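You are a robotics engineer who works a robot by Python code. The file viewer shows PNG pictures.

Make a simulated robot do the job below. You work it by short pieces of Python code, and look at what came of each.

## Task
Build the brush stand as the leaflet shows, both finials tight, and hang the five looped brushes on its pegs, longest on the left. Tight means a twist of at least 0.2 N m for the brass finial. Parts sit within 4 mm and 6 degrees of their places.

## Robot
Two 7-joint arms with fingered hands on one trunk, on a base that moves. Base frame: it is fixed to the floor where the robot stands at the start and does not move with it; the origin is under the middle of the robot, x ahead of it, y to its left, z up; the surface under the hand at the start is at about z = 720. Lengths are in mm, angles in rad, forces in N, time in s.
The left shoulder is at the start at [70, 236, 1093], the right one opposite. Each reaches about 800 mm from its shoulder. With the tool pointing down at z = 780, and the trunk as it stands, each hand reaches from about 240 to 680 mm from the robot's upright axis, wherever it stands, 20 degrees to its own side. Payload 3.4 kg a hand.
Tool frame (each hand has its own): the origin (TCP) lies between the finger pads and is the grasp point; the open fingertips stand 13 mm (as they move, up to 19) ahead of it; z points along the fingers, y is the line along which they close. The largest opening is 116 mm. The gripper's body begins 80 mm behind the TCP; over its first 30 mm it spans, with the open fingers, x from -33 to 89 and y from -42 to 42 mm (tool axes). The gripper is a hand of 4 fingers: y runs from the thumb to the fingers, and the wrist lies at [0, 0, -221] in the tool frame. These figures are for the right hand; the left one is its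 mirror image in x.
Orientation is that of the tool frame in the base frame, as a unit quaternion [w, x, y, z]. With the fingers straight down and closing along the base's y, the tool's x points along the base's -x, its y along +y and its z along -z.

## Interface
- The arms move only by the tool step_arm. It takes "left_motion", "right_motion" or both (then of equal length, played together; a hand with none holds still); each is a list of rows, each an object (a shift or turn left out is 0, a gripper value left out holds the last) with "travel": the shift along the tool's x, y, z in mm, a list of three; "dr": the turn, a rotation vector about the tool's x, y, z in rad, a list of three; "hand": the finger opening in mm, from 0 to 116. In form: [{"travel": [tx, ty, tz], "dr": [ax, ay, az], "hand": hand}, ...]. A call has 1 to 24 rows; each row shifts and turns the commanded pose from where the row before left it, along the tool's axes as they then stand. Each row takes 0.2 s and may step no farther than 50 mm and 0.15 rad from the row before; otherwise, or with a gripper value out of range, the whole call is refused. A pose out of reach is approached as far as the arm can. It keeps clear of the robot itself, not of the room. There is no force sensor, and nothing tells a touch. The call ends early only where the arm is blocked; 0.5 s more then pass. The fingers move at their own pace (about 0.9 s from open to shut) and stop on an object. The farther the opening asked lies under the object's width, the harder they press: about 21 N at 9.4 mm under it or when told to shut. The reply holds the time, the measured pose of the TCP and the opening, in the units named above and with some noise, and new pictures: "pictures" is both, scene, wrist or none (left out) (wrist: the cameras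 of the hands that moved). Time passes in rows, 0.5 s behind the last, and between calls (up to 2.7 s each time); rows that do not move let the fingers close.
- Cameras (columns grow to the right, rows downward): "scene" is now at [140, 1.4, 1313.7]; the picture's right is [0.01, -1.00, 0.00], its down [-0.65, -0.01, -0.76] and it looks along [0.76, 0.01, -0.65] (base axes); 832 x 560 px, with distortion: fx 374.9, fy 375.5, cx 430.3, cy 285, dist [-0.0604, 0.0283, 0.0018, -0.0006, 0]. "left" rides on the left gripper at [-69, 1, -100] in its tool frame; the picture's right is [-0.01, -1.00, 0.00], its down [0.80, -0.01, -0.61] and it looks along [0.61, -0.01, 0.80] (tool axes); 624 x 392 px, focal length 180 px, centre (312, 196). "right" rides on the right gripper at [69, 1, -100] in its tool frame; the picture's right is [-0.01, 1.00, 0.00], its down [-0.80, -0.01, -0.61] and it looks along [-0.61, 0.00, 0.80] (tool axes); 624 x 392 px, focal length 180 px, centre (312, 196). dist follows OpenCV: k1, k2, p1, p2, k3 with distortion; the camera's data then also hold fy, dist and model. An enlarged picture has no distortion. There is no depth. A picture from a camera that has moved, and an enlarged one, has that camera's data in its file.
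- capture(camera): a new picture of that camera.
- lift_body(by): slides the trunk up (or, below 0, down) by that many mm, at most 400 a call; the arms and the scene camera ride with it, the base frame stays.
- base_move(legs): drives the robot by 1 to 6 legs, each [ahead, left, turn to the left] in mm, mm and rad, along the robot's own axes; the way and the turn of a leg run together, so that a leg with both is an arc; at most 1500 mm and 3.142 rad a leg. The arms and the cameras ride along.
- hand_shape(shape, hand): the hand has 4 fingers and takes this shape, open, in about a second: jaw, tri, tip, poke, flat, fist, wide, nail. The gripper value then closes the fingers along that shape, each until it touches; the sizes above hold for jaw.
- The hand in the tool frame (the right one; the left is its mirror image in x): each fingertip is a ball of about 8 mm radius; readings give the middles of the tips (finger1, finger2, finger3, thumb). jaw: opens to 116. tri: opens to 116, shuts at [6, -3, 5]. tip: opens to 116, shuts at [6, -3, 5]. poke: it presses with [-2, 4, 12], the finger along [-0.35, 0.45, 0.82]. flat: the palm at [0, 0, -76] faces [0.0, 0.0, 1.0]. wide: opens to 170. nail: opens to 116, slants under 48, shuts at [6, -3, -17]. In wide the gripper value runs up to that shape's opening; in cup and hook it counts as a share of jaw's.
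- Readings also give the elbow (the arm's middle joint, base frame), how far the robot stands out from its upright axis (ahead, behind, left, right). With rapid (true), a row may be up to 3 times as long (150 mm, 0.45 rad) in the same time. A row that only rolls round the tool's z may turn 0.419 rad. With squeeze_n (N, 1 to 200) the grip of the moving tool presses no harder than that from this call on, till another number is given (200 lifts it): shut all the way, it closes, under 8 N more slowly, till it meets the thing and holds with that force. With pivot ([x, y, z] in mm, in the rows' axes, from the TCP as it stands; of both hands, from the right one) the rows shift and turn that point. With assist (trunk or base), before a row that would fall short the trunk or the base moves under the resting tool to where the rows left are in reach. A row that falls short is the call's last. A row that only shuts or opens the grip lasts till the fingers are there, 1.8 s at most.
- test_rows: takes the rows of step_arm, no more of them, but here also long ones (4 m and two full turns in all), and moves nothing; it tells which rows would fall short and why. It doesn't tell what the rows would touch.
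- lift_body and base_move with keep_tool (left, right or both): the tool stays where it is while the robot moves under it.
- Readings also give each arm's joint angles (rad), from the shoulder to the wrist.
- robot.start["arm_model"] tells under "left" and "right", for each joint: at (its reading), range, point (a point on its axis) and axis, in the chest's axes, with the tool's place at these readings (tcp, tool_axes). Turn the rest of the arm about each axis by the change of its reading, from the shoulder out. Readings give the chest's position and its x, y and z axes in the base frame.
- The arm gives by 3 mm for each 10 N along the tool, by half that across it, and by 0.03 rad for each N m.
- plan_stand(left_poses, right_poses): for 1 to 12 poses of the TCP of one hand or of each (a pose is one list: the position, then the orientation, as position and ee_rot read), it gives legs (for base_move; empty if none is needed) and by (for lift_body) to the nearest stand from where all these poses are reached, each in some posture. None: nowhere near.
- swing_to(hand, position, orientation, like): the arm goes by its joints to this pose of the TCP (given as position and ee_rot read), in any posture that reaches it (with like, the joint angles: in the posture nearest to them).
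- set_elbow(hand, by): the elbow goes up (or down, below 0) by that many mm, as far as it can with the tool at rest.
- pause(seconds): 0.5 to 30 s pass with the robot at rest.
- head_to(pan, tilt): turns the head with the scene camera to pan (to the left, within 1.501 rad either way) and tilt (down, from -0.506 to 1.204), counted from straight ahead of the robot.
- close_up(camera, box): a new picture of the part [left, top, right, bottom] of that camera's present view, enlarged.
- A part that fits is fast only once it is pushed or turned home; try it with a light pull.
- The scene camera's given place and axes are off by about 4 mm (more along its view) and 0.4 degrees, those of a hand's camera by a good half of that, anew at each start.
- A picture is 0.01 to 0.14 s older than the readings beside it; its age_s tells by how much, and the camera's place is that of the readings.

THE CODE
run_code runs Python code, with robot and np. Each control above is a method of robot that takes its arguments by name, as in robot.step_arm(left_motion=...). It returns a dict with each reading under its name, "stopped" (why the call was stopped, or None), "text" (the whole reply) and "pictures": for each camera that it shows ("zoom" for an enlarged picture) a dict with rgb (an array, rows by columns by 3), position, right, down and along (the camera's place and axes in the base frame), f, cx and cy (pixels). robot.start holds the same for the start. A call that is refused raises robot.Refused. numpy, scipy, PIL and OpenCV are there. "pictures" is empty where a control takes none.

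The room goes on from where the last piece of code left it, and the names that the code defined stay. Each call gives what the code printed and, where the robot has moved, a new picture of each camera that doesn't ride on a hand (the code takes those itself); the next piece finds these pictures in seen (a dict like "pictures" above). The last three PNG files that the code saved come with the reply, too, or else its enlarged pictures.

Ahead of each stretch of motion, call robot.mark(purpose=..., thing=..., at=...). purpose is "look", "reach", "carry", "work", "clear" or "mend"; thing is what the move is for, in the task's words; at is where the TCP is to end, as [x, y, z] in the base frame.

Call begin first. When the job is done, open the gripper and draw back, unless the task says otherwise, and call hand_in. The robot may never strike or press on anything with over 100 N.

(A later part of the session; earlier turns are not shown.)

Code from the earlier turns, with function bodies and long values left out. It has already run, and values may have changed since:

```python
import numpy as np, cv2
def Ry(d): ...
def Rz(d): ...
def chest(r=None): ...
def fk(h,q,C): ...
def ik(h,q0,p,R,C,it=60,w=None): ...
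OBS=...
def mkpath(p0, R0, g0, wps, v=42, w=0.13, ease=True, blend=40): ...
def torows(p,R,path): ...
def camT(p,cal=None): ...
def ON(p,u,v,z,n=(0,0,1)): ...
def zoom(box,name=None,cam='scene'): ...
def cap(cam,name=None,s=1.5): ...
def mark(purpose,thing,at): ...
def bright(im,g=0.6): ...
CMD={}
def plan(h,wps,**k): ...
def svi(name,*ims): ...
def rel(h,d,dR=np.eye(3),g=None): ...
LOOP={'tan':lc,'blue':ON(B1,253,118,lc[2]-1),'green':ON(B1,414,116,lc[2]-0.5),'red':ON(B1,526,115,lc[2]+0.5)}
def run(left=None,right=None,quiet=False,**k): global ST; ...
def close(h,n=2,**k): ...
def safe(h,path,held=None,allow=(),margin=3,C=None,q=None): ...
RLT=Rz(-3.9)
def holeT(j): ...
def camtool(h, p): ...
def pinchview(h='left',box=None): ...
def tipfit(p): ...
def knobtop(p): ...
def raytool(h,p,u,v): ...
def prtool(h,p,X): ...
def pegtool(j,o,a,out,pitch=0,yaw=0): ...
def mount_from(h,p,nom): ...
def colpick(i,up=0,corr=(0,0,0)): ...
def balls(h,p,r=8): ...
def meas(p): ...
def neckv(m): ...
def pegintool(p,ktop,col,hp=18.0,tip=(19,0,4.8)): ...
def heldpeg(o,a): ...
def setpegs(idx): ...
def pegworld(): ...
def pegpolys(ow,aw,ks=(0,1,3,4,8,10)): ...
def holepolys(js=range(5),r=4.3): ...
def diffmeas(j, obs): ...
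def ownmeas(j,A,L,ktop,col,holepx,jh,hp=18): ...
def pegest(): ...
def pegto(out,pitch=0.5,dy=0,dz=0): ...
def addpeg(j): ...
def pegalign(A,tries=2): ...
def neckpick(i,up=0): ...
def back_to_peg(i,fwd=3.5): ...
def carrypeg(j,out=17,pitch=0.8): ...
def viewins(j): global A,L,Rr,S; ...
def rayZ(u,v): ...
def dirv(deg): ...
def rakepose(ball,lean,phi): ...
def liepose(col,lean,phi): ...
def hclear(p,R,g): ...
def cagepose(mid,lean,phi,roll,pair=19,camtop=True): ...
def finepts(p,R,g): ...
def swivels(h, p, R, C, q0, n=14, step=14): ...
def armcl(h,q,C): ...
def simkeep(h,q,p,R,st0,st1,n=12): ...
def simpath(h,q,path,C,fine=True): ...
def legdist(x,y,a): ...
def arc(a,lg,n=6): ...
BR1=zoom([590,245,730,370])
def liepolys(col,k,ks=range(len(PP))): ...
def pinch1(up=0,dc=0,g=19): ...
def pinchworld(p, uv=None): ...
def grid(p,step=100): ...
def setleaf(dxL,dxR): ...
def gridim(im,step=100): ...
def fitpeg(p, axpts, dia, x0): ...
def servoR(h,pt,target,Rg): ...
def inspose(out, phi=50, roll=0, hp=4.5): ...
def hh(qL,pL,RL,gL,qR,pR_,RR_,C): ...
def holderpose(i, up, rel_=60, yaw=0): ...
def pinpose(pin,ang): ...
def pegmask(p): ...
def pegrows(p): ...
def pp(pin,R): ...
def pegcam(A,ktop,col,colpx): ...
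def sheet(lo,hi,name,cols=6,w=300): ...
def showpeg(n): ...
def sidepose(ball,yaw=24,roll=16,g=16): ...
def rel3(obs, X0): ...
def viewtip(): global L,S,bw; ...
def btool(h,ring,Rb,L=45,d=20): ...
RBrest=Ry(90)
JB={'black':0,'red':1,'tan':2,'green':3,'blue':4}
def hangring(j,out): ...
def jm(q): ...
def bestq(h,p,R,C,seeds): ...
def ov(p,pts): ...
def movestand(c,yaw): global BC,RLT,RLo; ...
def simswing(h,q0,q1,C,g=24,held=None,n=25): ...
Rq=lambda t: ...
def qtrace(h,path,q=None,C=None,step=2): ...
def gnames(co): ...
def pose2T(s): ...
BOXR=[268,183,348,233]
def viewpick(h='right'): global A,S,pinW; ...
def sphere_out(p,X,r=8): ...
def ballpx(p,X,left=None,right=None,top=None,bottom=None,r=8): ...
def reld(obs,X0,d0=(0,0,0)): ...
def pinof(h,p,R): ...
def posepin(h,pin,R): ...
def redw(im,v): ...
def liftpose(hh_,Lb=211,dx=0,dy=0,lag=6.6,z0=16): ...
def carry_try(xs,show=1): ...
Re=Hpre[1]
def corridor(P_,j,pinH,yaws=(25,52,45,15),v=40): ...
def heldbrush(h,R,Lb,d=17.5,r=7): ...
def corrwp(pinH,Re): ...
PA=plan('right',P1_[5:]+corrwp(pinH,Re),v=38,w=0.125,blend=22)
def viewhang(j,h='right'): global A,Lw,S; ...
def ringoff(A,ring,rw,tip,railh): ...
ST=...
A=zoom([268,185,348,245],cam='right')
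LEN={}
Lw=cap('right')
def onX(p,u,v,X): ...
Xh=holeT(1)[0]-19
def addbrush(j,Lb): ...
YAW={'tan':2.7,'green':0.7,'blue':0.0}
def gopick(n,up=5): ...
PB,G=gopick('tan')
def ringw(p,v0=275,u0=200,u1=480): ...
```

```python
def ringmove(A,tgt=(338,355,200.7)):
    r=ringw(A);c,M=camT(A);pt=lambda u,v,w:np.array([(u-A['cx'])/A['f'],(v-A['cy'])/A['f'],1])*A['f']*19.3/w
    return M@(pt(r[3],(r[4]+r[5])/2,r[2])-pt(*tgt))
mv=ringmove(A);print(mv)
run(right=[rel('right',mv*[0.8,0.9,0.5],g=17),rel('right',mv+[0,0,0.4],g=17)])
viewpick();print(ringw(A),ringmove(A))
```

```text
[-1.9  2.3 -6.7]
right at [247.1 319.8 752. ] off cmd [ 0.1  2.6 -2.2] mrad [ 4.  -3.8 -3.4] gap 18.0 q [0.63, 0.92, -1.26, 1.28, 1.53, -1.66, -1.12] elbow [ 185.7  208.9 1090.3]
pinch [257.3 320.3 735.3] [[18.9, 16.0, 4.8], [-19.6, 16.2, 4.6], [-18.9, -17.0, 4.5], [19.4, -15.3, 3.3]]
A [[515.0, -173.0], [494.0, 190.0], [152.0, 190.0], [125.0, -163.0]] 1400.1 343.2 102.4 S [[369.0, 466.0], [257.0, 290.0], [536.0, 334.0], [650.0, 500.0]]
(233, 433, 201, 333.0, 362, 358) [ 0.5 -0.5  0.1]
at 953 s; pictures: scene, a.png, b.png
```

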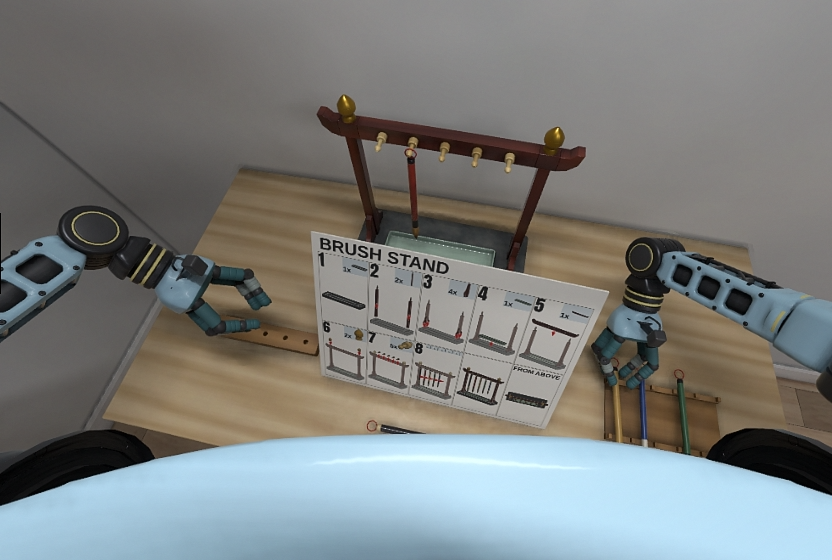

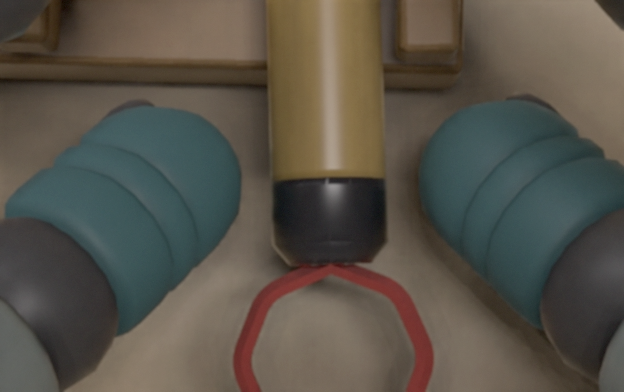

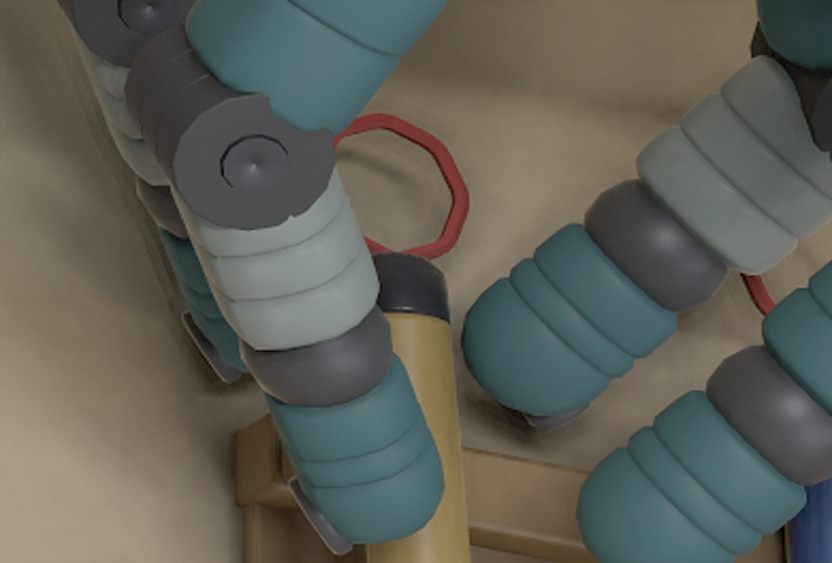

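```python
def liftpath(n,Xtop,dyl=-2):
    p0,R0=CMD['right'];pn=pinof('right',p0,R0);Lb=LEN[n]-17.5;z0=15.5;Ya=Rz(YAW[n]);wp=[]
    for s in(0.1,0.16,0.24,0.36,0.5,0.64,0.77,0.87,0.94,1.0,1.07,1.17):
        hh_=s*Lb-z0;t=np.degrees(np.arcsin(min(s,0.94)))+(20*min((s-0.94)/0.12,1) if s>0.94 else 0)
        t-=4.5*(1-np.clip((s-1.0)/0.15,0,1))
        u=np.clip((s-0.16)/0.9,0,1);dx=(Xtop-pn[0])*np.sin(u*np.pi/2)
        wp.append((*posepin('right',pn+[dx,dyl*min(u*3,1)+(12 if s>1.1 else 0),hh_],Ya@Ry(-max(t,0))@Ya.T@R0),0))
    return wp
def corrwp2(pinH,Re,y0,Xtop):
    wp=[(*posepin('right',[Xtop-22,0.5*y0+0.5*430,1005],Rz(28)@Re),0),(*posepin('right',[392,480,1024],Rz(52)@Re),0)]
    if pinH[1]>660: wp+=[(*posepin('right',[385,560,1024],Rz(45)@Re),0),(*posepin('right',[385,pinH[1]-45,1020],Rz(14)@Re),0)]
    else: wp+=[(*posepin('right',[385,0.5*pinH[1]+255,1024],Rz(36)@Re),0)]
    return wp+[(*posepin('right',pinH,Re),0)]
def brushcarry(n,Xtop):
    j=JB[n];pinH=pinof('right',*btool('right',hangring(j,44)+[0,-2.6,4.7],RLT,45,17.5))
    lp=liftpath(n,Xtop);pa=plan('right',lp[:2],v=8,w=0.06)
    pb_=mkpath(*pa[-1],lp[2:]+corrwp2(pinH,Re,CMD['right'][0][1],Xtop),v=38,w=0.125,blend=20)
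    P=pa+pb_;i0=next(i for i,x in enumerate(P) if x[0][2]>960)
    q=safe('right',P[:i0],margin=3,allow=('hand-brushes',));q=safe('right',P[i0:],held=heldbrush('right',Re,LEN[n]-17.5),q=q,margin=5)
    return P
PA=brushcarry('tan',470);qtrace('right',PA,step=3);print(len(PA))
```

```text
right 18 rows; ik err 0.2 q [0.63, 1.65, -1.11, 2.26, 0.49, -0.69, -0.35] q2max 1.65 elbow [  96.   116.2 1241.1] {'hand-table': (12, 0), 'hand-brushes': (-14, 0)}
right 15 rows; ik err 0.1 q [0.81, 0.17, -1.17, 1.92, 0.05, -1.92, -0.23] q2max 1.76 elbow [ 235.1  403.3 1057. ] {'hand-leaf': (34, 7), 'hand-pegin1': (26, 14), 'hand-pegin2': (4, 14), 'hand-pegin3': (14, 12), 'hand-pegin4': (20, 9), 'hand-hung1': (29, 14), 'arm-leaf': (34, 14), 'held-pegin2': (6, 14), 'held-pegin3': (20, 12), 'held-pegin4': (26, 9)}
Traceback (most recent call last):
  File "code426", line 21, in <module>
    PA=brushcarry('tan',470);qtrace('right',PA,step=3);print(len(PA))
  File "code426", line 19, in brushcarry
    q=safe('right',P[:i0],margin=3,allow=('hand-brushes',));q=safe('right',P[i0:],held=heldbrush('right',Re,LEN[n]-17.5),q=q,margin=5)
                                                              ~~~~^^^^^^^^^^^^^^^^^^^^^^^^^^^^^^^^^^^^^^^^^^^^^^^^^^^^^^^^^^^^^^^^^^^^
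  File "code107", line 13, in safe
    assert not bad and err<3,('too close',bad,err)
           ^^^^^^^^^^^^^^^^^
AssertionError: ('too close', {'hand-pegin2': (4, 14)}, np.float64(0.11184937330673535))
at 953 s; pictures: none, as the robot has not moved
```

```python
def brushcarry(n,Xtop):
    j=JB[n];pinH=pinof('right',*btool('right',hangring(j,45)+[0,-2.6,4.7],RLT,45,17.5))
    lp=liftpath(n,Xtop);pa=plan('right',lp[:2],v=8,w=0.06)
    pb_=mkpath(*pa[-1],lp[2:]+corrwp2(pinH,Re,CMD['right'][0][1],Xtop),v=38,w=0.125,blend=20)
    P=[(p,R,0) for p,R,g in pa+pb_];i0=next(i for i,x in enumerate(P) if x[0][2]>960)
    q=safe('right',P[:i0],margin=3,allow=('hand-brushes',));q=safe('right',P[i0:],held=heldbrush('right',Re,LEN[n]-17.5),q=q,margin=5,allow=('hand-pegin%d'%j,))
    print(robot.test_rows(right_motion=torows(*CMD['right'],P[::-1][::2][::-1]))['text'][:300])
    return P
PA=brushcarry('tan',470);qtrace('right',PA,step=3);print(len(PA))
mark('reach','tan brush',CMD['right'][0])
close('right',n=1,squeeze_n=6)
A=zoom(BOXR,cam='right');print(ringw(A));a1=bright(A['rgb'],0.65)
mark('carry','tan brush',PA[-1][0])
n1=next(i for i,x in enumerate(PA) if x[0][2]>800)
run(right=PA[:n1],squeeze_n=6)
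A=zoom(BOXR,cam='right');print(ringw(A));svi('a.png',a1,bright(A['rgb'],0.65))
```

```text
right 18 rows; ik err 0.2 q [0.63, 1.65, -1.11, 2.26, 0.49, -0.69, -0.35] q2max 1.65 elbow [  96.   116.2 1241.1] {'hand-table': (12, 0), 'hand-brushes': (-14, 0)}
right 15 rows; ik err 0.1 q [0.81, 0.17, -1.17, 1.92, 0.04, -1.92, -0.23] q2max 1.76 elbow [ 234.9  403.4 1056.7] {'hand-leaf': (34, 7), 'hand-pegin1': (27, 14), 'hand-pegin2': (5, 14), 'hand-pegin3': (15, 12), 'hand-pegin4': (20, 9), 'hand-hung1': (30, 14), 'arm-leaf': (34, 14), 'held-pegin2': (6, 14), 'held-pegin3': (21, 12), 'held-pegin4': (26, 9)}
every row is in reach
right fingertips at the last pose, as now bent (base frame): [[1202.0, 43.0, 986.0], [1214.0, 19.0, 1012.0], [1183.0, 5.0, 1013.0], [1173.0, 30.0, 986.0]]
0 [247.0, 317.0, 757.0] [0.63, 0.94, -1.26, 1.3, 1.53, -1.67, -1.11] 0.0
3 [246.0, 317.0, 769.0] [0.62, 1.02, -1.25, 1.44, 1.52, -1.62, -1.05] 0.0
6 [330.0, 315.0, 814.0] [0.74, 1.09, -1.17, 1.51, 1.45, -1.58, -1.04] 0.0
9 [410.0, 315.0, 866.0] [0.81, 1.19, -1.09, 1.66, 1.33, -1.42, -0.99] 0.0
12 [443.0, 315.0, 900.0] [0.75, 1.38, -1.07, 1.92, 1.13, -1.11, -0.82] 0.0
15 [452.0, 315.0, 918.0] [0.63, 1.55, -1.12, 2.13, 0.62, -0.79, -0.39] 0.1
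18 [441.0, 350.0, 974.0] [0.64, 1.7, -1.08, 2.28, 0.63, -0.59, -0.52] 0.1
21 [408.0, 415.0, 1004.0] [0.59, 1.74, -0.94, 2.35, 1.09, -0.48, -1.11] 0.0
24 [376.0, 516.0, 1014.0] [0.61, 1.42, -0.86, 2.45, 0.92, -0.8, -1.02] 0.0
27 [371.0, 594.0, 1012.0] [0.67, 0.83, -1.0, 2.43, 0.4, -1.46, -0.57] 0.0
30 [379.0, 659.0, 1007.0] [0.77, 0.34, -1.15, 2.12, 0.11, -1.87, -0.31] 0.0
32 [391.0, 686.0, 1004.0] [0.81, 0.17, -1.17, 1.92, 0.04, -1.92, -0.23] 0.0
33
right at [247.1 319.9 751.7] off cmd [ 0.   2.6 -2.5] mrad [ 4.  -3.8 -3.4] gap 1.5 q [0.63, 0.92, -1.26, 1.28, 1.53, -1.66, -1.12] elbow [ 185.7  208.9 1090.3]
(232, 433, 202, 332.5, 368, 364)
right at [297.6 320.4 794.3] off cmd [ 0.4  4.3 -1.7] mrad [ 4.8  1.7 -3. ] gap 1.5 q [0.68, 1.06, -1.19, 1.5, 1.48, -1.6, -1.03] elbow [ 177.5  180.6 1120.2]
(232, 432, 201, 332.0, 367, 365)
at 957 s; pictures: scene, a.png
```

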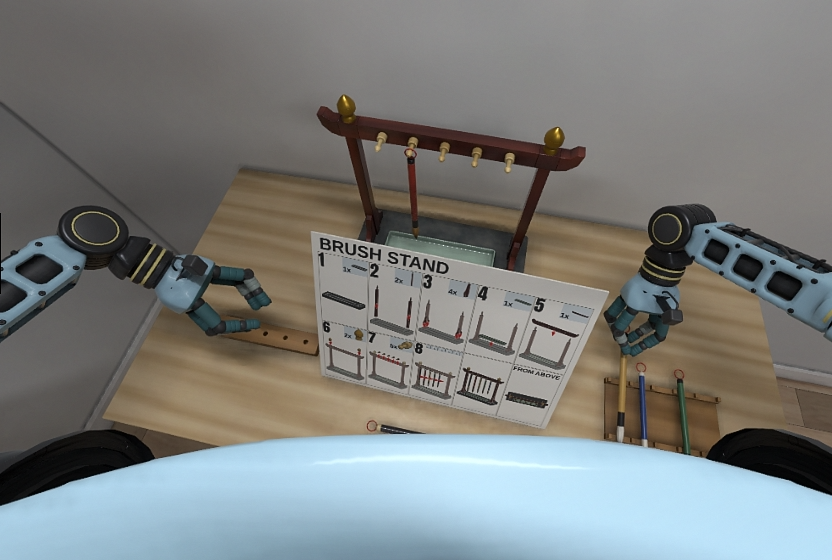

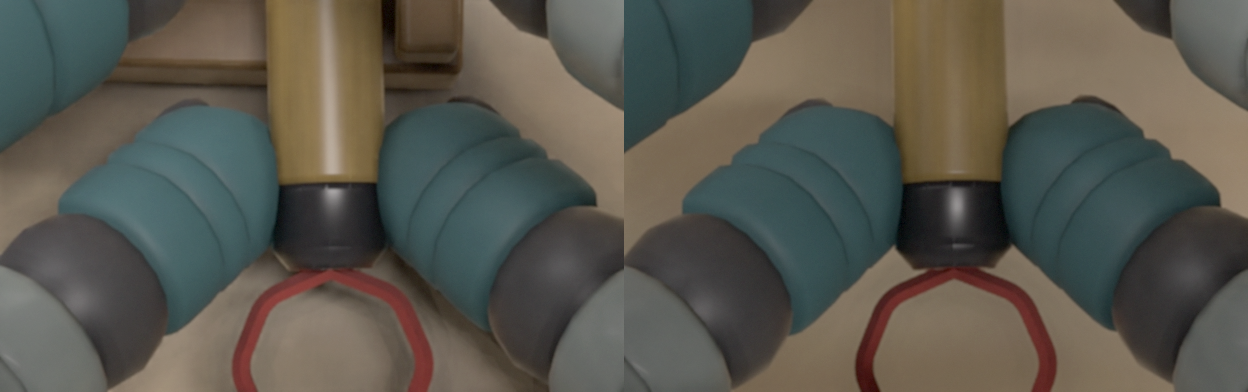

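```python
run(right=PA[n1:],squeeze_n=6)
viewhang(2)
```

```text
right at [ 391.8  689.  1002.9] off cmd [ 0.9  2.6 -0.9] mrad [ 1.2 -3.6 -2.5] gap 1.4 q [0.84, 0.18, -1.2, 1.92, 0.06, -1.93, -0.2] elbow [ 242.3  404.  1060.9]
1172.8 338.1 6.5 (392, 624, 3) pinch - hole [-44.1  -0.  -13.6] [[18.8, 6.9, 3.5], [-18.8, 11.0, 3.9], [-19.6, -10.1, 4.6], [18.7, -4.6, 3.5]]
at 964 s; pictures: scene, a.png, b.png
```

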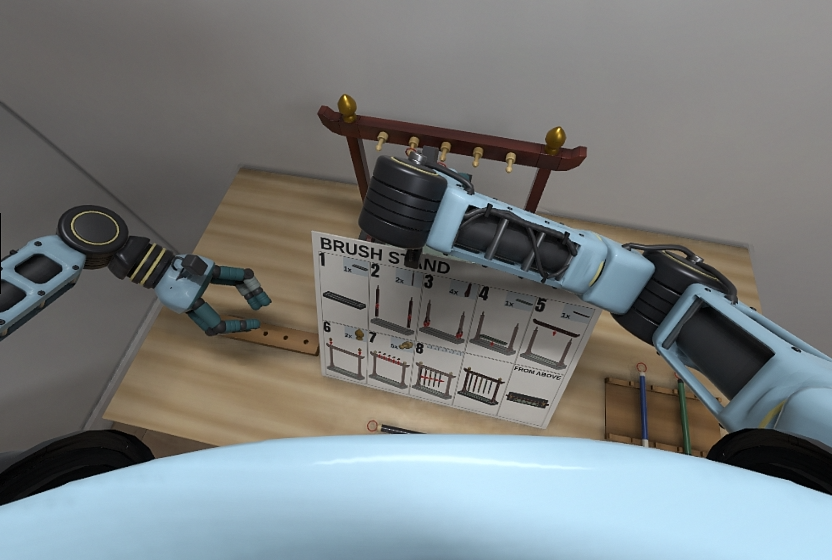

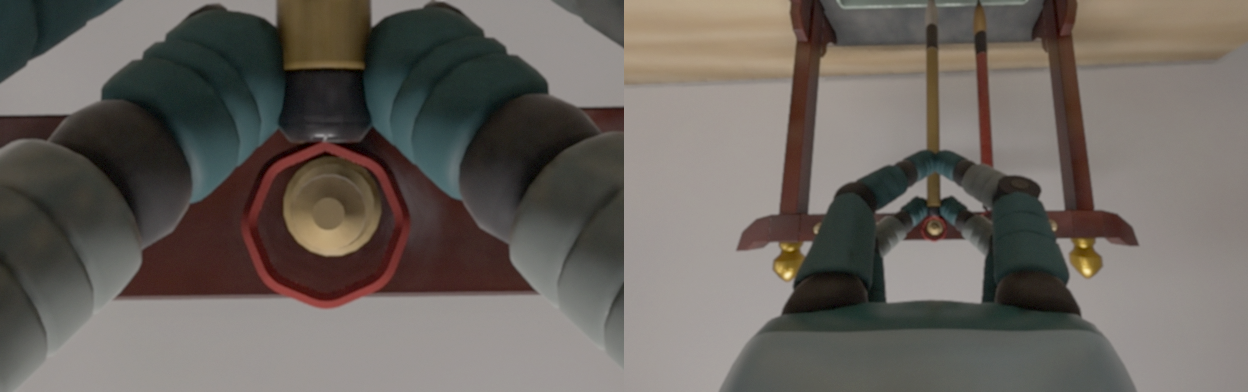

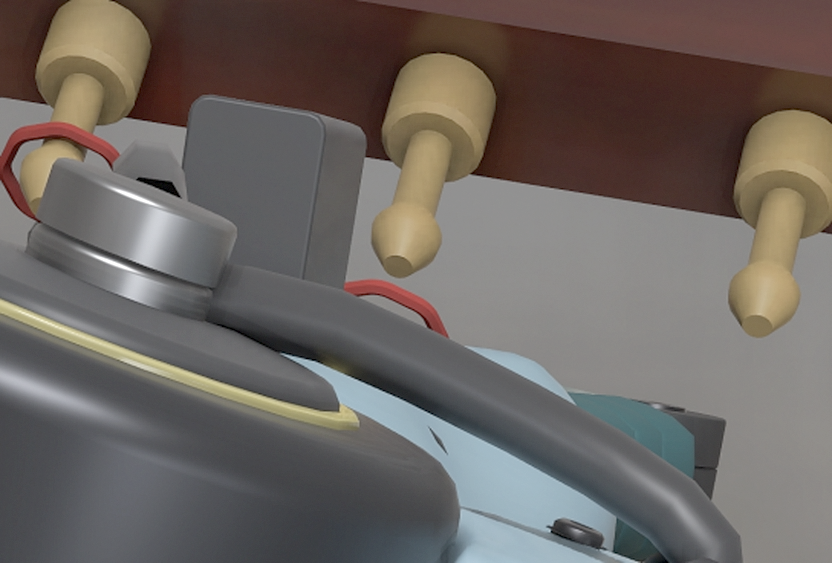

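```python
def thread(h,dH,n,depth=15.2):
    x,y,z=dH
    mark('carry',n+' brush',CMD[h][0]+RLT@[x+depth,y,z-4])
    run(**{h:[rel(h,RLT@np.array(d_)) for d_ in([x*0.45,y*0.8,z*0.8],[x-1,y,z],[x+4.5,y,z],[x+10,y,z],[x+depth-0.7,y,z-0.5],[x+depth,y,z-2.4],[x+depth,y,z-4.0])]},squeeze_n=6)
dH,_=ringoff(A,(326,224),170,(328,213),183);print(dH)
thread('right',dH,'tan');viewhang(2)
```

```text
[11.5  0.  -0.8]
right at [418.9 687.5 999. ] off cmd [ 1.3  1.7 -0. ] mrad [ 1.2 -3.6 -2.5] gap 1.4 q [0.85, 0.19, -1.17, 1.86, 0.08, -1.85, -0.23] elbow [ 245.8  400.1 1061.9]
1172.8 338.1 6.5 (392, 624, 3) pinch - hole [-17.   -0.9 -17.5] [[18.8, 6.9, 3.5], [-18.8, 11.0, 3.9], [-19.6, -10.1, 4.6], [18.7, -4.6, 3.5]]
at 966 s; pictures: scene, a.png, b.png
```

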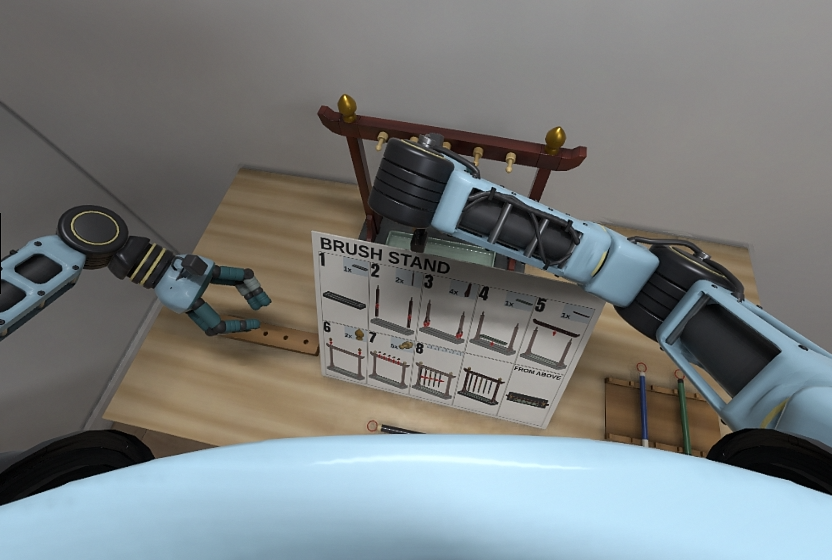

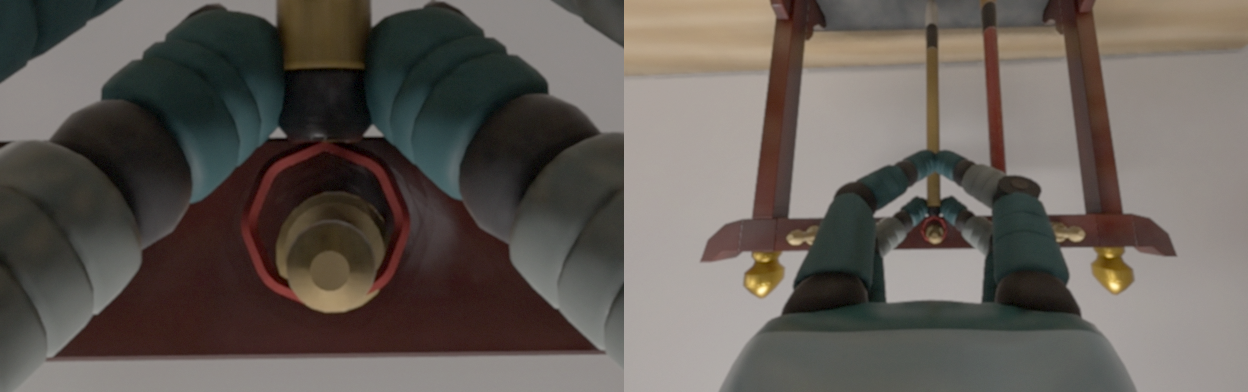

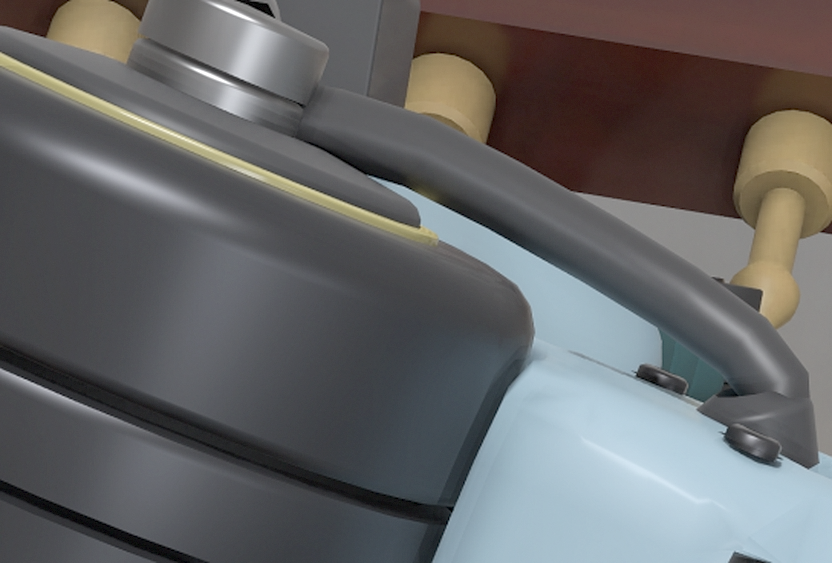

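```python
def letgo(h,n,back=0,Rr_=None):
    mark('clear',n+' brush',CMD[h][0]+RLT@[-34,0,8])
    run(**{h:[rel(h,RLT@[-back,0,-0.2]),rel(h,RLT@[-back,0,-0.3],g=17)]},quiet=True)
    p0,R_=CMD[h]
    run(**{h:[(p0+RLT@np.array(d_),R_,20) for d_ in([-4,0,0.5],[-14,0,2],[-26,0,5],[-34,0,8])]})
    global Lw,A
    Lw=cap(h);A=zoom([268,185,348,245],cam=h);svi('a.png',bright(Lw['rgb'],0.65),bright(A['rgb'],0.65))
letgo('right','tan',back=2)
addbrush(2,214)
PB,G=gopick('green')
q=safe('right',PB,allow=('hand-brushes',),margin=5)
```

```text
right at [ 381.7  688.7 1004.3] off cmd [ 0.1  2.  -2.4] mrad [ 3.3 -3.5 -0.4] gap 18.4 q [0.83, 0.17, -1.2, 1.95, 0.05, -1.96, -0.19] elbow [ 238.5  404.  1057.3]
right 22 rows; ik err 0.1 q [0.52, 1.02, -1.07, 1.04, 1.45, -1.72, -1.45] q2max 1.54 elbow [ 163.3  186.2 1100. ] {'hand-table': (14, 21), 'hand-brushes': (-12, 21), 'hand-pegin2': (16, 0), 'hand-pegin3': (15, 0), 'hand-pegin4': (17, 3), 'hand-hung2': (24, 0)}
at 968 s; pictures: scene, a.png
```

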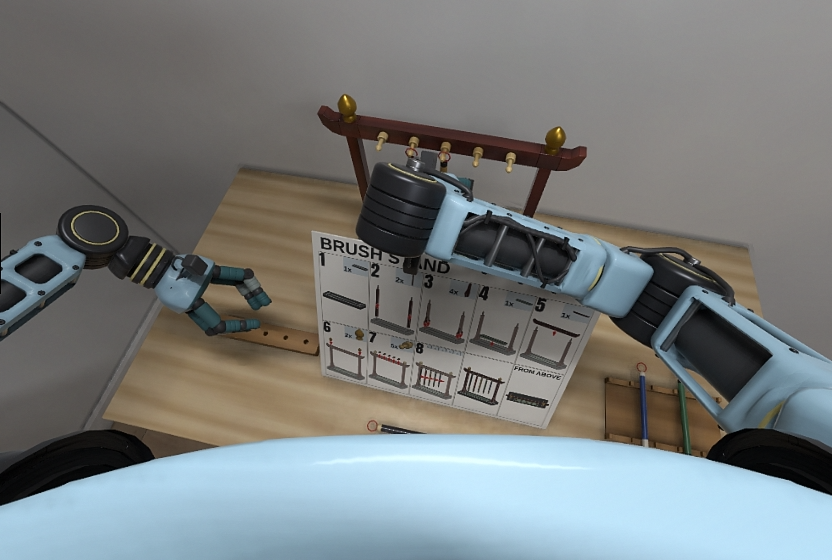

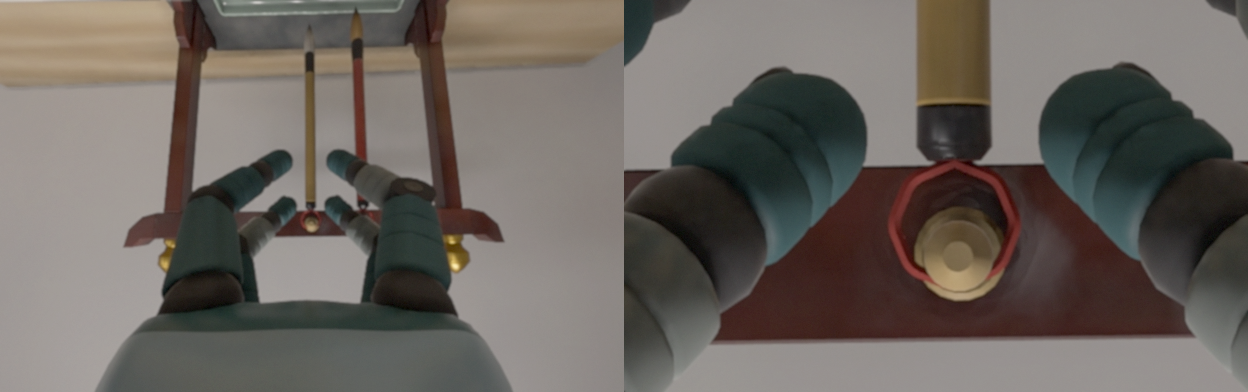

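```python
mark('reach','green brush',G[0])
run(right=PB)
viewpick();print(ringw(A),ringmove(A))
qn=np.array(ST['right_joint angles'])
```

```text
right at [247.5 197.5 758.6] off cmd [-2.6  3.4 -1.3] mrad [ 3.6  0.7 -5.5] gap 20.4 q [0.52, 1.04, -1.1, 1.07, 1.48, -1.7, -1.43] elbow [ 162.3  179.9 1101.5]
pinch [257.6 197.6 741.8] [[18.4, 17.5, 4.7], [-19.1, 18.9, 4.7], [-19.4, -18.5, 5.2], [19.6, -18.9, 5.1]]
A [[548.0, -196.0], [534.0, 162.0], [148.0, 167.0], [94.0, -205.0]] 1400.1 343.2 102.4 S [[407.0, 470.0], [233.0, 286.0], [556.0, 349.0], [747.0, 543.0]]
(245, 437, 193, 341.0, 349, 346) [-0.5  0.3 -5.4]
at 974 s; pictures: scene, a.png, b.png
```

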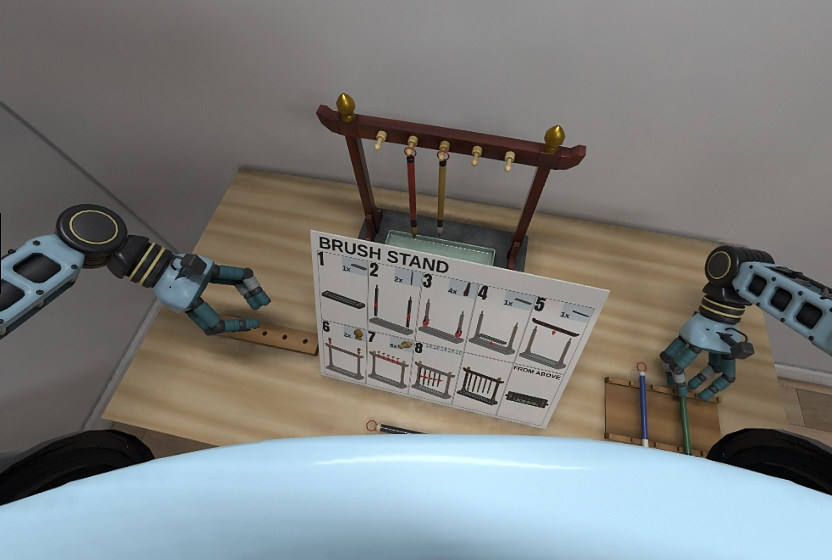

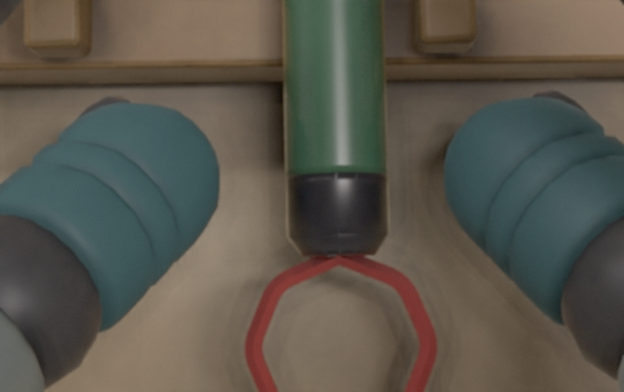

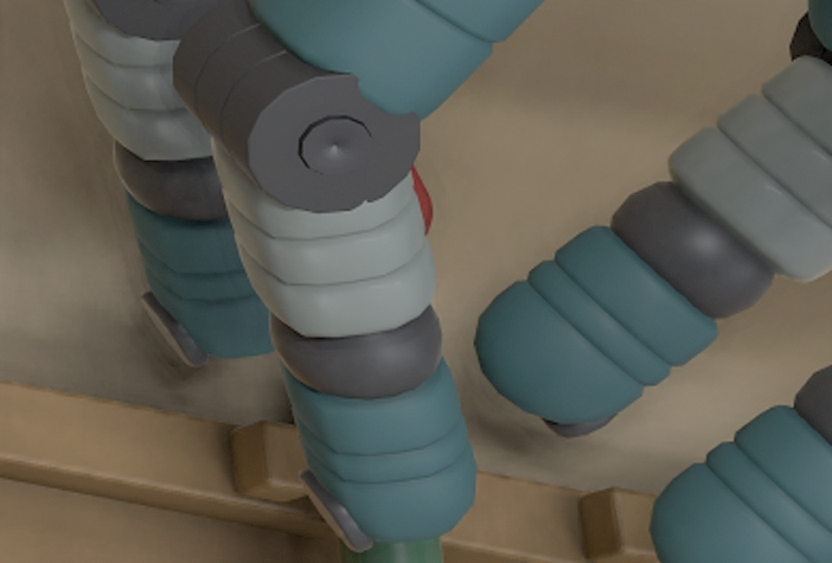

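```python
mv=ringmove(A)
run(right=[rel('right',mv*[0.8,0.9,0.5],g=16),rel('right',mv+[0,0,0.2],g=16)])
A=zoom(BOXR,cam='right');print(ringw(A),ringmove(A));svi('a.png',bright(A['rgb'],0.65))
try: PA=brushcarry('green',430)
except AssertionError as e: print(e)
qtrace('right',PA,step=3)
```

```text
right at [249.  198.3 752.7] off cmd [-0.6  3.9 -2.1] mrad [ 5.  -1.5 -5. ] gap 15.5 q [0.52, 1.03, -1.1, 1.05, 1.48, -1.7, -1.44] elbow [ 166.   182.9 1097.9]
(236, 436, 201, 336.0, 356, 352) [-0.1 -0.2  0.2]
right 17 rows; ik err 0.2 q [0.65, 1.97, -1.32, 2.23, 0.35, -0.28, -0.23] q2max 1.97 elbow [  38.5  116.4 1303.6] {'hand-table': (13, 0), 'hand-brushes': (-13, 0)}
right 15 rows; ik err 48.9 q [-1.15, 2.57, 1.02, 2.28, 0.87, -1.29, 0.49] q2max 2.57 elbow [ 276.9  302.5 1320.7] {'hand-leaf': (33, 7), 'hand-pegin2': (27, 14), 'hand-pegin3': (5, 14), 'hand-pegin4': (11, 11), 'hand-hung2': (30, 14), 'held-pegin3': (6, 14), 'held-pegin4': (17, 10)}
('too close', {}, np.float64(48.936906723380886))
0 [247.0, 317.0, 757.0] [0.54, 0.92, -1.12, 1.31, 1.45, -1.72, -1.11] 0.0
3 [246.0, 317.0, 769.0] [0.52, 1.0, -1.1, 1.45, 1.45, -1.68, -1.06] 0.0
6 [330.0, 315.0, 814.0] [0.63, 1.06, -1.02, 1.52, 1.39, -1.64, -1.05] 0.0
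9 [410.0, 315.0, 866.0] [0.69, 1.17, -0.94, 1.66, 1.28, -1.47, -1.0] 0.0
12 [443.0, 315.0, 900.0] [0.6, 1.36, -0.9, 1.92, 1.11, -1.15, -0.84] 0.0
15 [452.0, 315.0, 918.0] [0.46, 1.55, -0.95, 2.13, 0.62, -0.79, -0.4] 0.1
18 [441.0, 350.0, 974.0] [0.46, 1.72, -0.91, 2.28, 0.62, -0.58, -0.49] 0.1
21 [408.0, 415.0, 1004.0] [0.37, 1.78, -0.74, 2.36, 1.07, -0.43, -1.06] 0.1
24 [376.0, 516.0, 1014.0] [0.36, 1.37, -0.6, 2.46, 0.93, -0.85, -1.07] 0.0
27 [371.0, 594.0, 1012.0] [0.52, 0.74, -0.85, 2.43, 0.35, -1.52, -0.69] 0.0
30 [379.0, 659.0, 1007.0] [0.66, 0.28, -1.06, 2.13, -0.0, -1.88, -0.43] 0.0
32 [391.0, 686.0, 1004.0] [0.71, 0.12, -1.08, 1.92, -0.08, -1.93, -0.35] 0.0
at 975 s; pictures: scene, a.png
```

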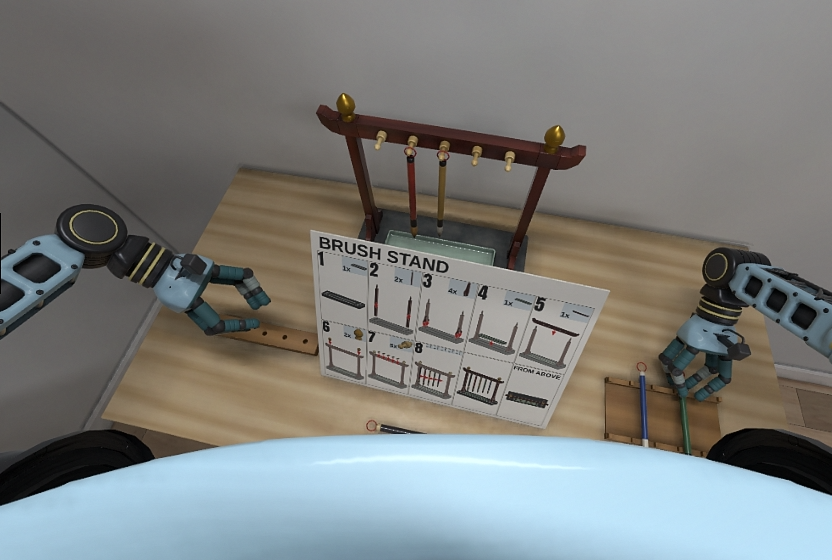

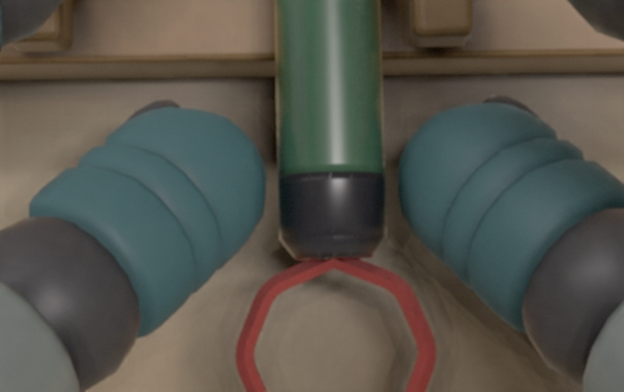

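```python
for Xt in(460,480):
    try:
        PA=brushcarry('green',Xt);qtrace('right',PA,step=3);print(len(PA))
    except AssertionError as e: print(Xt,e)
```

```text
right 17 rows; ik err 0.2 q [0.57, 1.86, -1.21, 2.1, 0.43, -0.32, -0.26] q2max 1.86 elbow [  62.3  114.5 1285.8] {'hand-table': (13, 0), 'hand-brushes': (-13, 0)}
right 16 rows; ik err 48.9 q [-1.15, 2.57, 1.02, 2.28, 0.87, -1.29, 0.49] q2max 2.57 elbow [ 276.9  302.5 1320.7] {'hand-leaf': (34, 8), 'hand-pegin2': (27, 15), 'hand-pegin3': (5, 15), 'hand-pegin4': (11, 12), 'hand-hung2': (30, 15), 'held-pegin3': (6, 15), 'held-pegin4': (17, 11)}
460 ('too close', {}, np.float64(48.93690672338537))
right 18 rows; ik err 0.1 q [0.41, 1.87, -0.99, 2.09, 0.7, -0.27, -0.54] q2max 1.87 elbow [  73.9  117.9 1293.8] {'hand-table': (13, 0), 'hand-brushes': (-13, 0)}
right 15 rows; ik err 48.9 q [-1.15, 2.57, 1.02, 2.28, 0.87, -1.29, 0.49] q2max 2.57 elbow [ 276.9  302.5 1320.7] {'hand-leaf': (33, 7), 'hand-pegin2': (27, 14), 'hand-pegin3': (5, 14), 'hand-pegin4': (11, 11), 'hand-hung2': (30, 14), 'held-pegin3': (6, 14), 'held-pegin4': (17, 10)}
480 ('too close', {}, np.float64(48.93690672338413))
at 975 s; pictures: none, as the robot has not moved
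```

```python
n='green';Xt=470
pinH=pinof('right',*btool('right',hangring(3,45)+[0,-2.6,4.7],RLT,45,17.5))
lp=liftpath(n,Xt);pa=plan('right',lp[:2],v=8,w=0.06)
P=pa+mkpath(*pa[-1],lp[2:]+corrwp2(pinH,Re,CMD['right'][0][1],Xt),v=38,w=0.125,blend=20)
qq=qtrace('right',P[:14],step=20);qtrace('right',P[14:],q=qq,step=1)
```

```text
0 [249.0, 194.0, 758.0] [0.52, 1.05, -1.1, 1.09, 1.47, -1.68, -1.43] 0.1
13 [450.0, 192.0, 897.0] [0.43, 1.7, -1.0, 1.86, 1.13, -0.54, -0.88] 0.2
0 [452.0, 192.0, 902.0] [0.44, 1.75, -1.08, 1.91, 0.82, -0.4, -0.57] 0.0
1 [453.0, 202.0, 918.0] [0.55, 1.78, -1.21, 1.99, 0.42, -0.37, -0.21] 0.0
2 [448.0, 229.0, 941.0] [0.53, 1.84, -1.16, 2.07, 0.48, -0.33, -0.31] 0.0
3 [443.0, 256.0, 960.0] [0.44, 1.9, -1.04, 2.12, 0.63, -0.26, -0.47] 0.1
4 [437.0, 283.0, 979.0] [0.29, 1.97, -0.88, 2.17, 0.79, -0.18, -0.62] 0.1
5 [430.0, 314.0, 995.0] [0.14, 2.07, -0.73, 2.21, 0.89, -0.09, -0.7] 0.1
6 [419.0, 349.0, 1000.0] [0.08, 2.08, -0.65, 2.27, 0.89, -0.09, -0.73] 0.0
7 [408.0, 384.0, 1004.0] [0.02, 2.09, -0.55, 2.32, 0.9, -0.1, -0.74] 0.0
8 [397.0, 419.0, 1008.0] [-0.07, 2.09, -0.42, 2.36, 0.91, -0.11, -0.76] 0.0
9 [386.0, 454.0, 1012.0] [-0.18, 2.1, -0.27, 2.39, 0.92, -0.14, -0.78] 0.0
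10 [379.0, 490.0, 1014.0] [-0.35, 1.91, 0.01, 2.45, 0.88, -0.41, -0.75] 0.0
11 [375.0, 527.0, 1014.0] [-0.78, 1.97, 0.47, 2.49, 0.64, -0.64, -0.34] 0.0
12 [372.0, 562.0, 1014.0] [-0.99, 2.18, 0.7, 2.48, 0.56, -0.85, -0.01] 0.0
13 [375.0, 580.0, 1012.0] [-1.07, 2.33, 0.81, 2.45, 0.59, -1.01, 0.17] 0.1
14 [379.0, 594.0, 1010.0] [-1.14, 2.47, 0.9, 2.39, 0.65, -1.15, 0.31] 0.0
15 [382.0, 608.0, 1008.0] [-1.15, 2.57, 0.94, 2.33, 0.73, -1.23, 0.41] 7.0
16 [386.0, 623.0, 1006.0] [-1.15, 2.57, 0.98, 2.31, 0.8, -1.26, 0.45] 27.0
17 [388.0, 633.0, 1004.0] [-1.15, 2.57, 1.01, 2.29, 0.85, -1.28, 0.48] 42.0
18 [390.0, 638.0, 1004.0] [-1.15, 2.57, 1.02, 2.28, 0.87, -1.29, 0.49] 48.9
at 975 s; pictures: none, as the robot has not moved
```

```python
def evalpath(P,q):
    C=chest();err=0;q6=9;q2=0;q4=0;cl=999
    for p,R,g in P:
        q,ep,er=ik('right',q,p,R,C);err=max(err,ep);q6=min(q6,abs(q[5]));q2=max(q2,q[1]);q4=max(q4,q[3])
    return round(err,1),round(q6,2),round(q2,2),round(q4,2),np.round(q,2).tolist(),armcl('right',q,C)
def carry3(n,Xt,X1,Y1,z1,y1,y2,pitch=0):
    pinH=pinof('right',*btool('right',hangring(JB[n],45)+[0,-2.6,4.7],RLT,45,17.5))
    lp=liftpath(n,Xt);pa=plan('right',lp[:2],v=8,w=0.06)
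    wp=[(*posepin('right',[X1,Y1,z1],Rz(y1)@Re),0),(*posepin('right',[395,485,1024],Rz(y2)@Re),0),(*posepin('right',[385,0.5*pinH[1]+255,1024],Rz(y2*0.66)@Re),0),(*posepin('right',pinH,Re),0)]
    return [(p,R,0) for p,R,g in pa+mkpath(*pa[-1],lp[2:]+wp,v=38,w=0.125,blend=20)]
qs=np.array(ST['right_joint angles'])
for Xt,X1,Y1,z1,y1,y2 in[(470,480,380,980,0,48),(470,480,380,1000,5,48),(500,500,380,980,0,48),(470,470,400,970,10,50),(490,490,400,960,0,45)]:
    print(Xt,X1,Y1,z1,y1,y2,evalpath(carry3('green',Xt,X1,Y1,z1,y1,y2),qs))
for q in swivels('right',*CMD['right'],chest(),qs,n=4):
    print(np.round(q,2).tolist(),fk('right',q,chest())[2][3],evalpath(carry3('green',470,480,380,980,0,48),q))
```

```text
470 480 380 980 0 48 (np.float64(0.2), np.float64(0.39), np.float64(1.78), np.float64(2.5), [0.85, 0.37, -1.2, 2.09, 0.16, -1.92, -0.16], (61, 'leaf'))
470 480 380 1000 5 48 (np.float64(0.1), np.float64(0.37), np.float64(1.77), np.float64(2.5), [0.83, 0.36, -1.19, 2.09, 0.14, -1.92, -0.18], (59, 'leaf'))
500 500 380 980 0 48 (np.float64(0.2), np.float64(0.4), np.float64(1.69), np.float64(2.5), [0.8, 0.35, -1.16, 2.09, 0.11, -1.93, -0.21], (57, 'leaf'))
470 470 400 970 10 50 (np.float64(0.2), np.float64(0.37), np.float64(1.77), np.float64(2.5), [0.85, 0.37, -1.2, 2.09, 0.16, -1.92, -0.16], (61, 'leaf'))
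490 490 400 960 0 45 (np.float64(0.1), np.float64(0.38), np.float64(1.72), np.float64(2.51), [0.83, 0.36, -1.19, 2.09, 0.14, -1.92, -0.18], (59, 'leaf'))
[0.53, 1.01, -1.11, 1.02, 1.46, -1.71, -1.46] [ 165.6  187.6 1098.8] (np.float64(0.2), np.float64(0.39), np.float64(1.78), np.float64(2.5), [0.85, 0.37, -1.2, 2.09, 0.16, -1.92, -0.16], (61, 'leaf'))
[0.61, 1.03, -1.24, 1.02, 1.53, -1.67, -1.46] [ 171.5  187.  1105.9] (np.float64(0.2), np.float64(0.4), np.float64(1.77), np.float64(2.5), [0.93, 0.39, -1.27, 2.09, 0.23, -1.91, -0.09], (70, 'leaf'))
[0.68, 1.04, -1.37, 1.02, 1.6, -1.63, -1.46] [ 177.3  187.  1112.7] (np.float64(0.2), np.float64(0.41), np.float64(1.77), np.float64(2.5), [1.01, 0.42, -1.33, 2.09, 0.3, -1.89, -0.02], (81, 'leaf'))
[0.76, 1.05, -1.5, 1.02, 1.67, -1.6, -1.46] [ 183.2  187.5 1119.2] (np.float64(0.1), np.float64(0.42), np.float64(1.76), np.float64(2.5), [1.09, 0.43, -1.41, 2.09, 0.37, -1.87, 0.05], (95, 'leaf'))
[0.83, 1.05, -1.63, 1.02, 1.74, -1.56, -1.46] [ 189.1  188.7 1125.4] (np.float64(0.2), np.float64(0.44), np.float64(1.76), np.float64(2.5), [1.18, 0.44, -1.49, 2.09, 0.45, -1.84, 0.13], (112, 'leaf'))
[0.46, 0.99, -0.98, 1.02, 1.39, -1.74, -1.46] [ 160.   189.2 1091.2] (np.float64(0.1), np.float64(0.37), np.float64(1.79), np.float64(2.5), [0.78, 0.34, -1.15, 2.09, 0.09, -1.93, -0.23], (56, 'leaf'))
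[0.4, 0.97, -0.85, 1.02, 1.31, -1.78, -1.47] [ 154.3  191.5 1083.2] (np.float64(0.1), np.float64(0.35), np.float64(1.8), np.float64(2.5), [0.73, 0.32, -1.1, 2.09, 0.03, -1.93, -0.29], (52, 'leaf'))
[0.34, 0.93, -0.73, 1.02, 1.23, -1.82, -1.49] [ 148.7  194.8 1074.8] (np.float64(0.2), np.float64(0.33), np.float64(1.82), np.float64(2.5), [0.68, 0.3, -1.06, 2.09, -0.01, -1.93, -0.33], (50, 'leaf'))
[0.29, 0.89, -0.61, 1.02, 1.14, -1.86, -1.5] [ 143.4  199.1 1066.1] (np.float64(48.9), np.float64(0.59), np.float64(2.57), np.float64(2.5), [-1.15, 2.57, 1.02, 2.28, 0.87, -1.29, 0.49], (155, 'leaf'))
at 975 s; pictures: none, as the robot has not moved
```

```python
def checkcarry(n,P):
    i0=next(i for i,x in enumerate(P) if x[0][2]>955)
    q=safe('right',P[:i0],margin=3,allow=('hand-brushes',));q=safe('right',P[i0:],held=heldbrush('right',Re,LEN[n]-17.5),q=q,margin=5,allow=('hand-pegin%d'%JB[n],))
    t=robot.test_rows(right_motion=torows(*CMD['right'],P[::-1][::2][::-1]))['text'];print(t[:60]);assert t.startswith('every row')
PA=carry3('green',470,478,380,985,4,56);print(evalpath(PA,qs));checkcarry('green',PA)
def pinchlift(n,PA):
    global A,n1
    mark('reach',n+' brush',CMD['right'][0])
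    close('right',n=1,squeeze_n=6)
    A=zoom(BOXR,cam='right');print(ringw(A));a1=bright(A['rgb'],0.65)
    mark('carry',n+' brush',PA[-1][0])
    n1=next(i for i,x in enumerate(PA) if x[0][2]>800)
    run(right=PA[:n1],squeeze_n=6)
    A=zoom(BOXR,cam='right');print(ringw(A));svi('a.png',a1,bright(A['rgb'],0.65))
pinchlift('green',PA)
```

```text
(np.float64(0.2), np.float64(0.38), np.float64(1.77), np.float64(2.48), [0.83, 0.36, -1.18, 2.09, 0.14, -1.92, -0.18], (59, 'leaf'))
right 19 rows; ik err 0.2 q [0.61, 1.65, -1.09, 2.21, 0.47, -0.74, -0.24] q2max 1.77 elbow [  96.   116.2 1239.8] {'hand-table': (13, 0), 'hand-brushes': (-13, 0)}
right 18 rows; ik err 0.2 q [0.83, 0.36, -1.18, 2.09, 0.14, -1.92, -0.18] q2max 1.63 elbow [ 241.1  352.9 1064.1] {'hand-leaf': (34, 10), 'hand-pegin2': (27, 17), 'hand-pegin3': (5, 17), 'hand-pegin4': (11, 14), 'hand-hung2': (30, 17), 'held-pegin3': (6, 17), 'held-pegin4': (17, 13)}
every row is in reach
right fingertips at the last pose, as 
right at [248.8 198.2 752.7] off cmd [-0.7  3.9 -2.1] mrad [ 4.  -1.3 -7.5] gap 0.7 q [0.52, 1.03, -1.1, 1.05, 1.48, -1.7, -1.44] elbow [ 166.   182.9 1097.9]
(233, 433, 201, 333.0, 356, 352)
right at [298.8 194.5 789.9] off cmd [-1.   1.2 -2.2] mrad [ 2.2 -1.2 -5.4] gap 0.7 q [0.52, 1.19, -1.02, 1.29, 1.48, -1.59, -1.36] elbow [ 152.9  161.  1139. ]
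(233, 431, 199, 332.0, 355, 354)
at 978 s; pictures: scene, a.png
```

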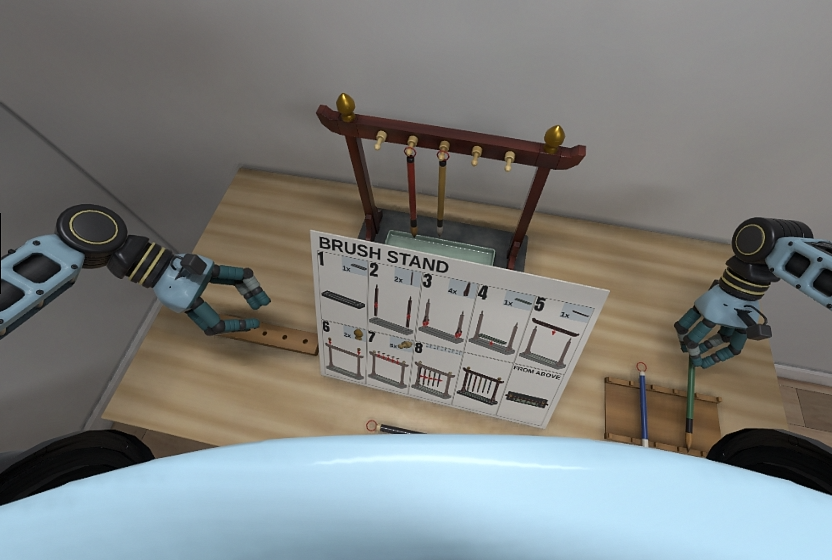

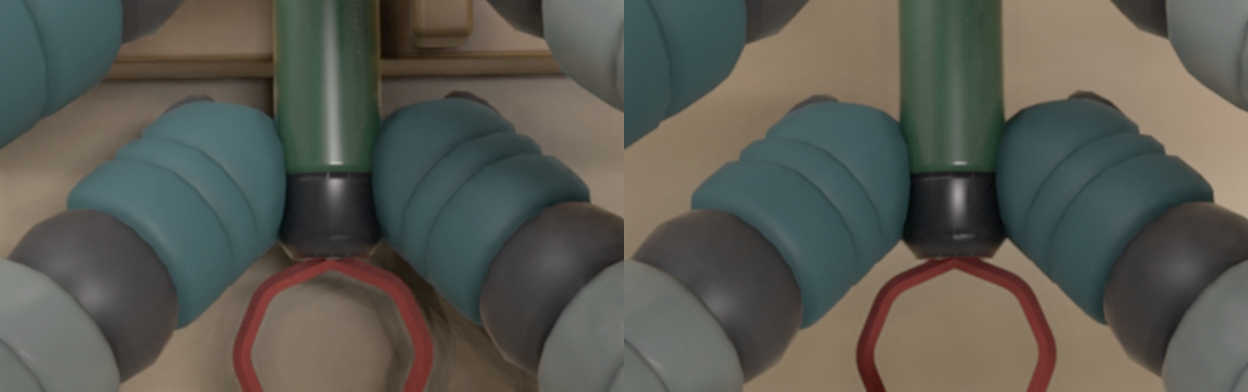

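```python
run(right=PA[n1:],squeeze_n=6)
viewhang(3)
```

```text
right at [ 390.8  640.9 1003. ] off cmd [ 1.   2.4 -0.8] mrad [ 0.7  3.6 -5.2] gap 0.6 q [0.83, 0.36, -1.19, 2.1, 0.14, -1.93, -0.17] elbow [ 242.5  350.5 1066.5]
1172.8 338.1 6.5 (392, 624, 3) pinch - hole [-43.9  -0.2 -13.6] [[18.6, 7.0, 4.5], [-18.6, 10.3, 5.3], [-19.8, -10.9, 5.1], [18.9, -4.7, 4.2]]
at 986 s; pictures: scene, a.png, b.png
```

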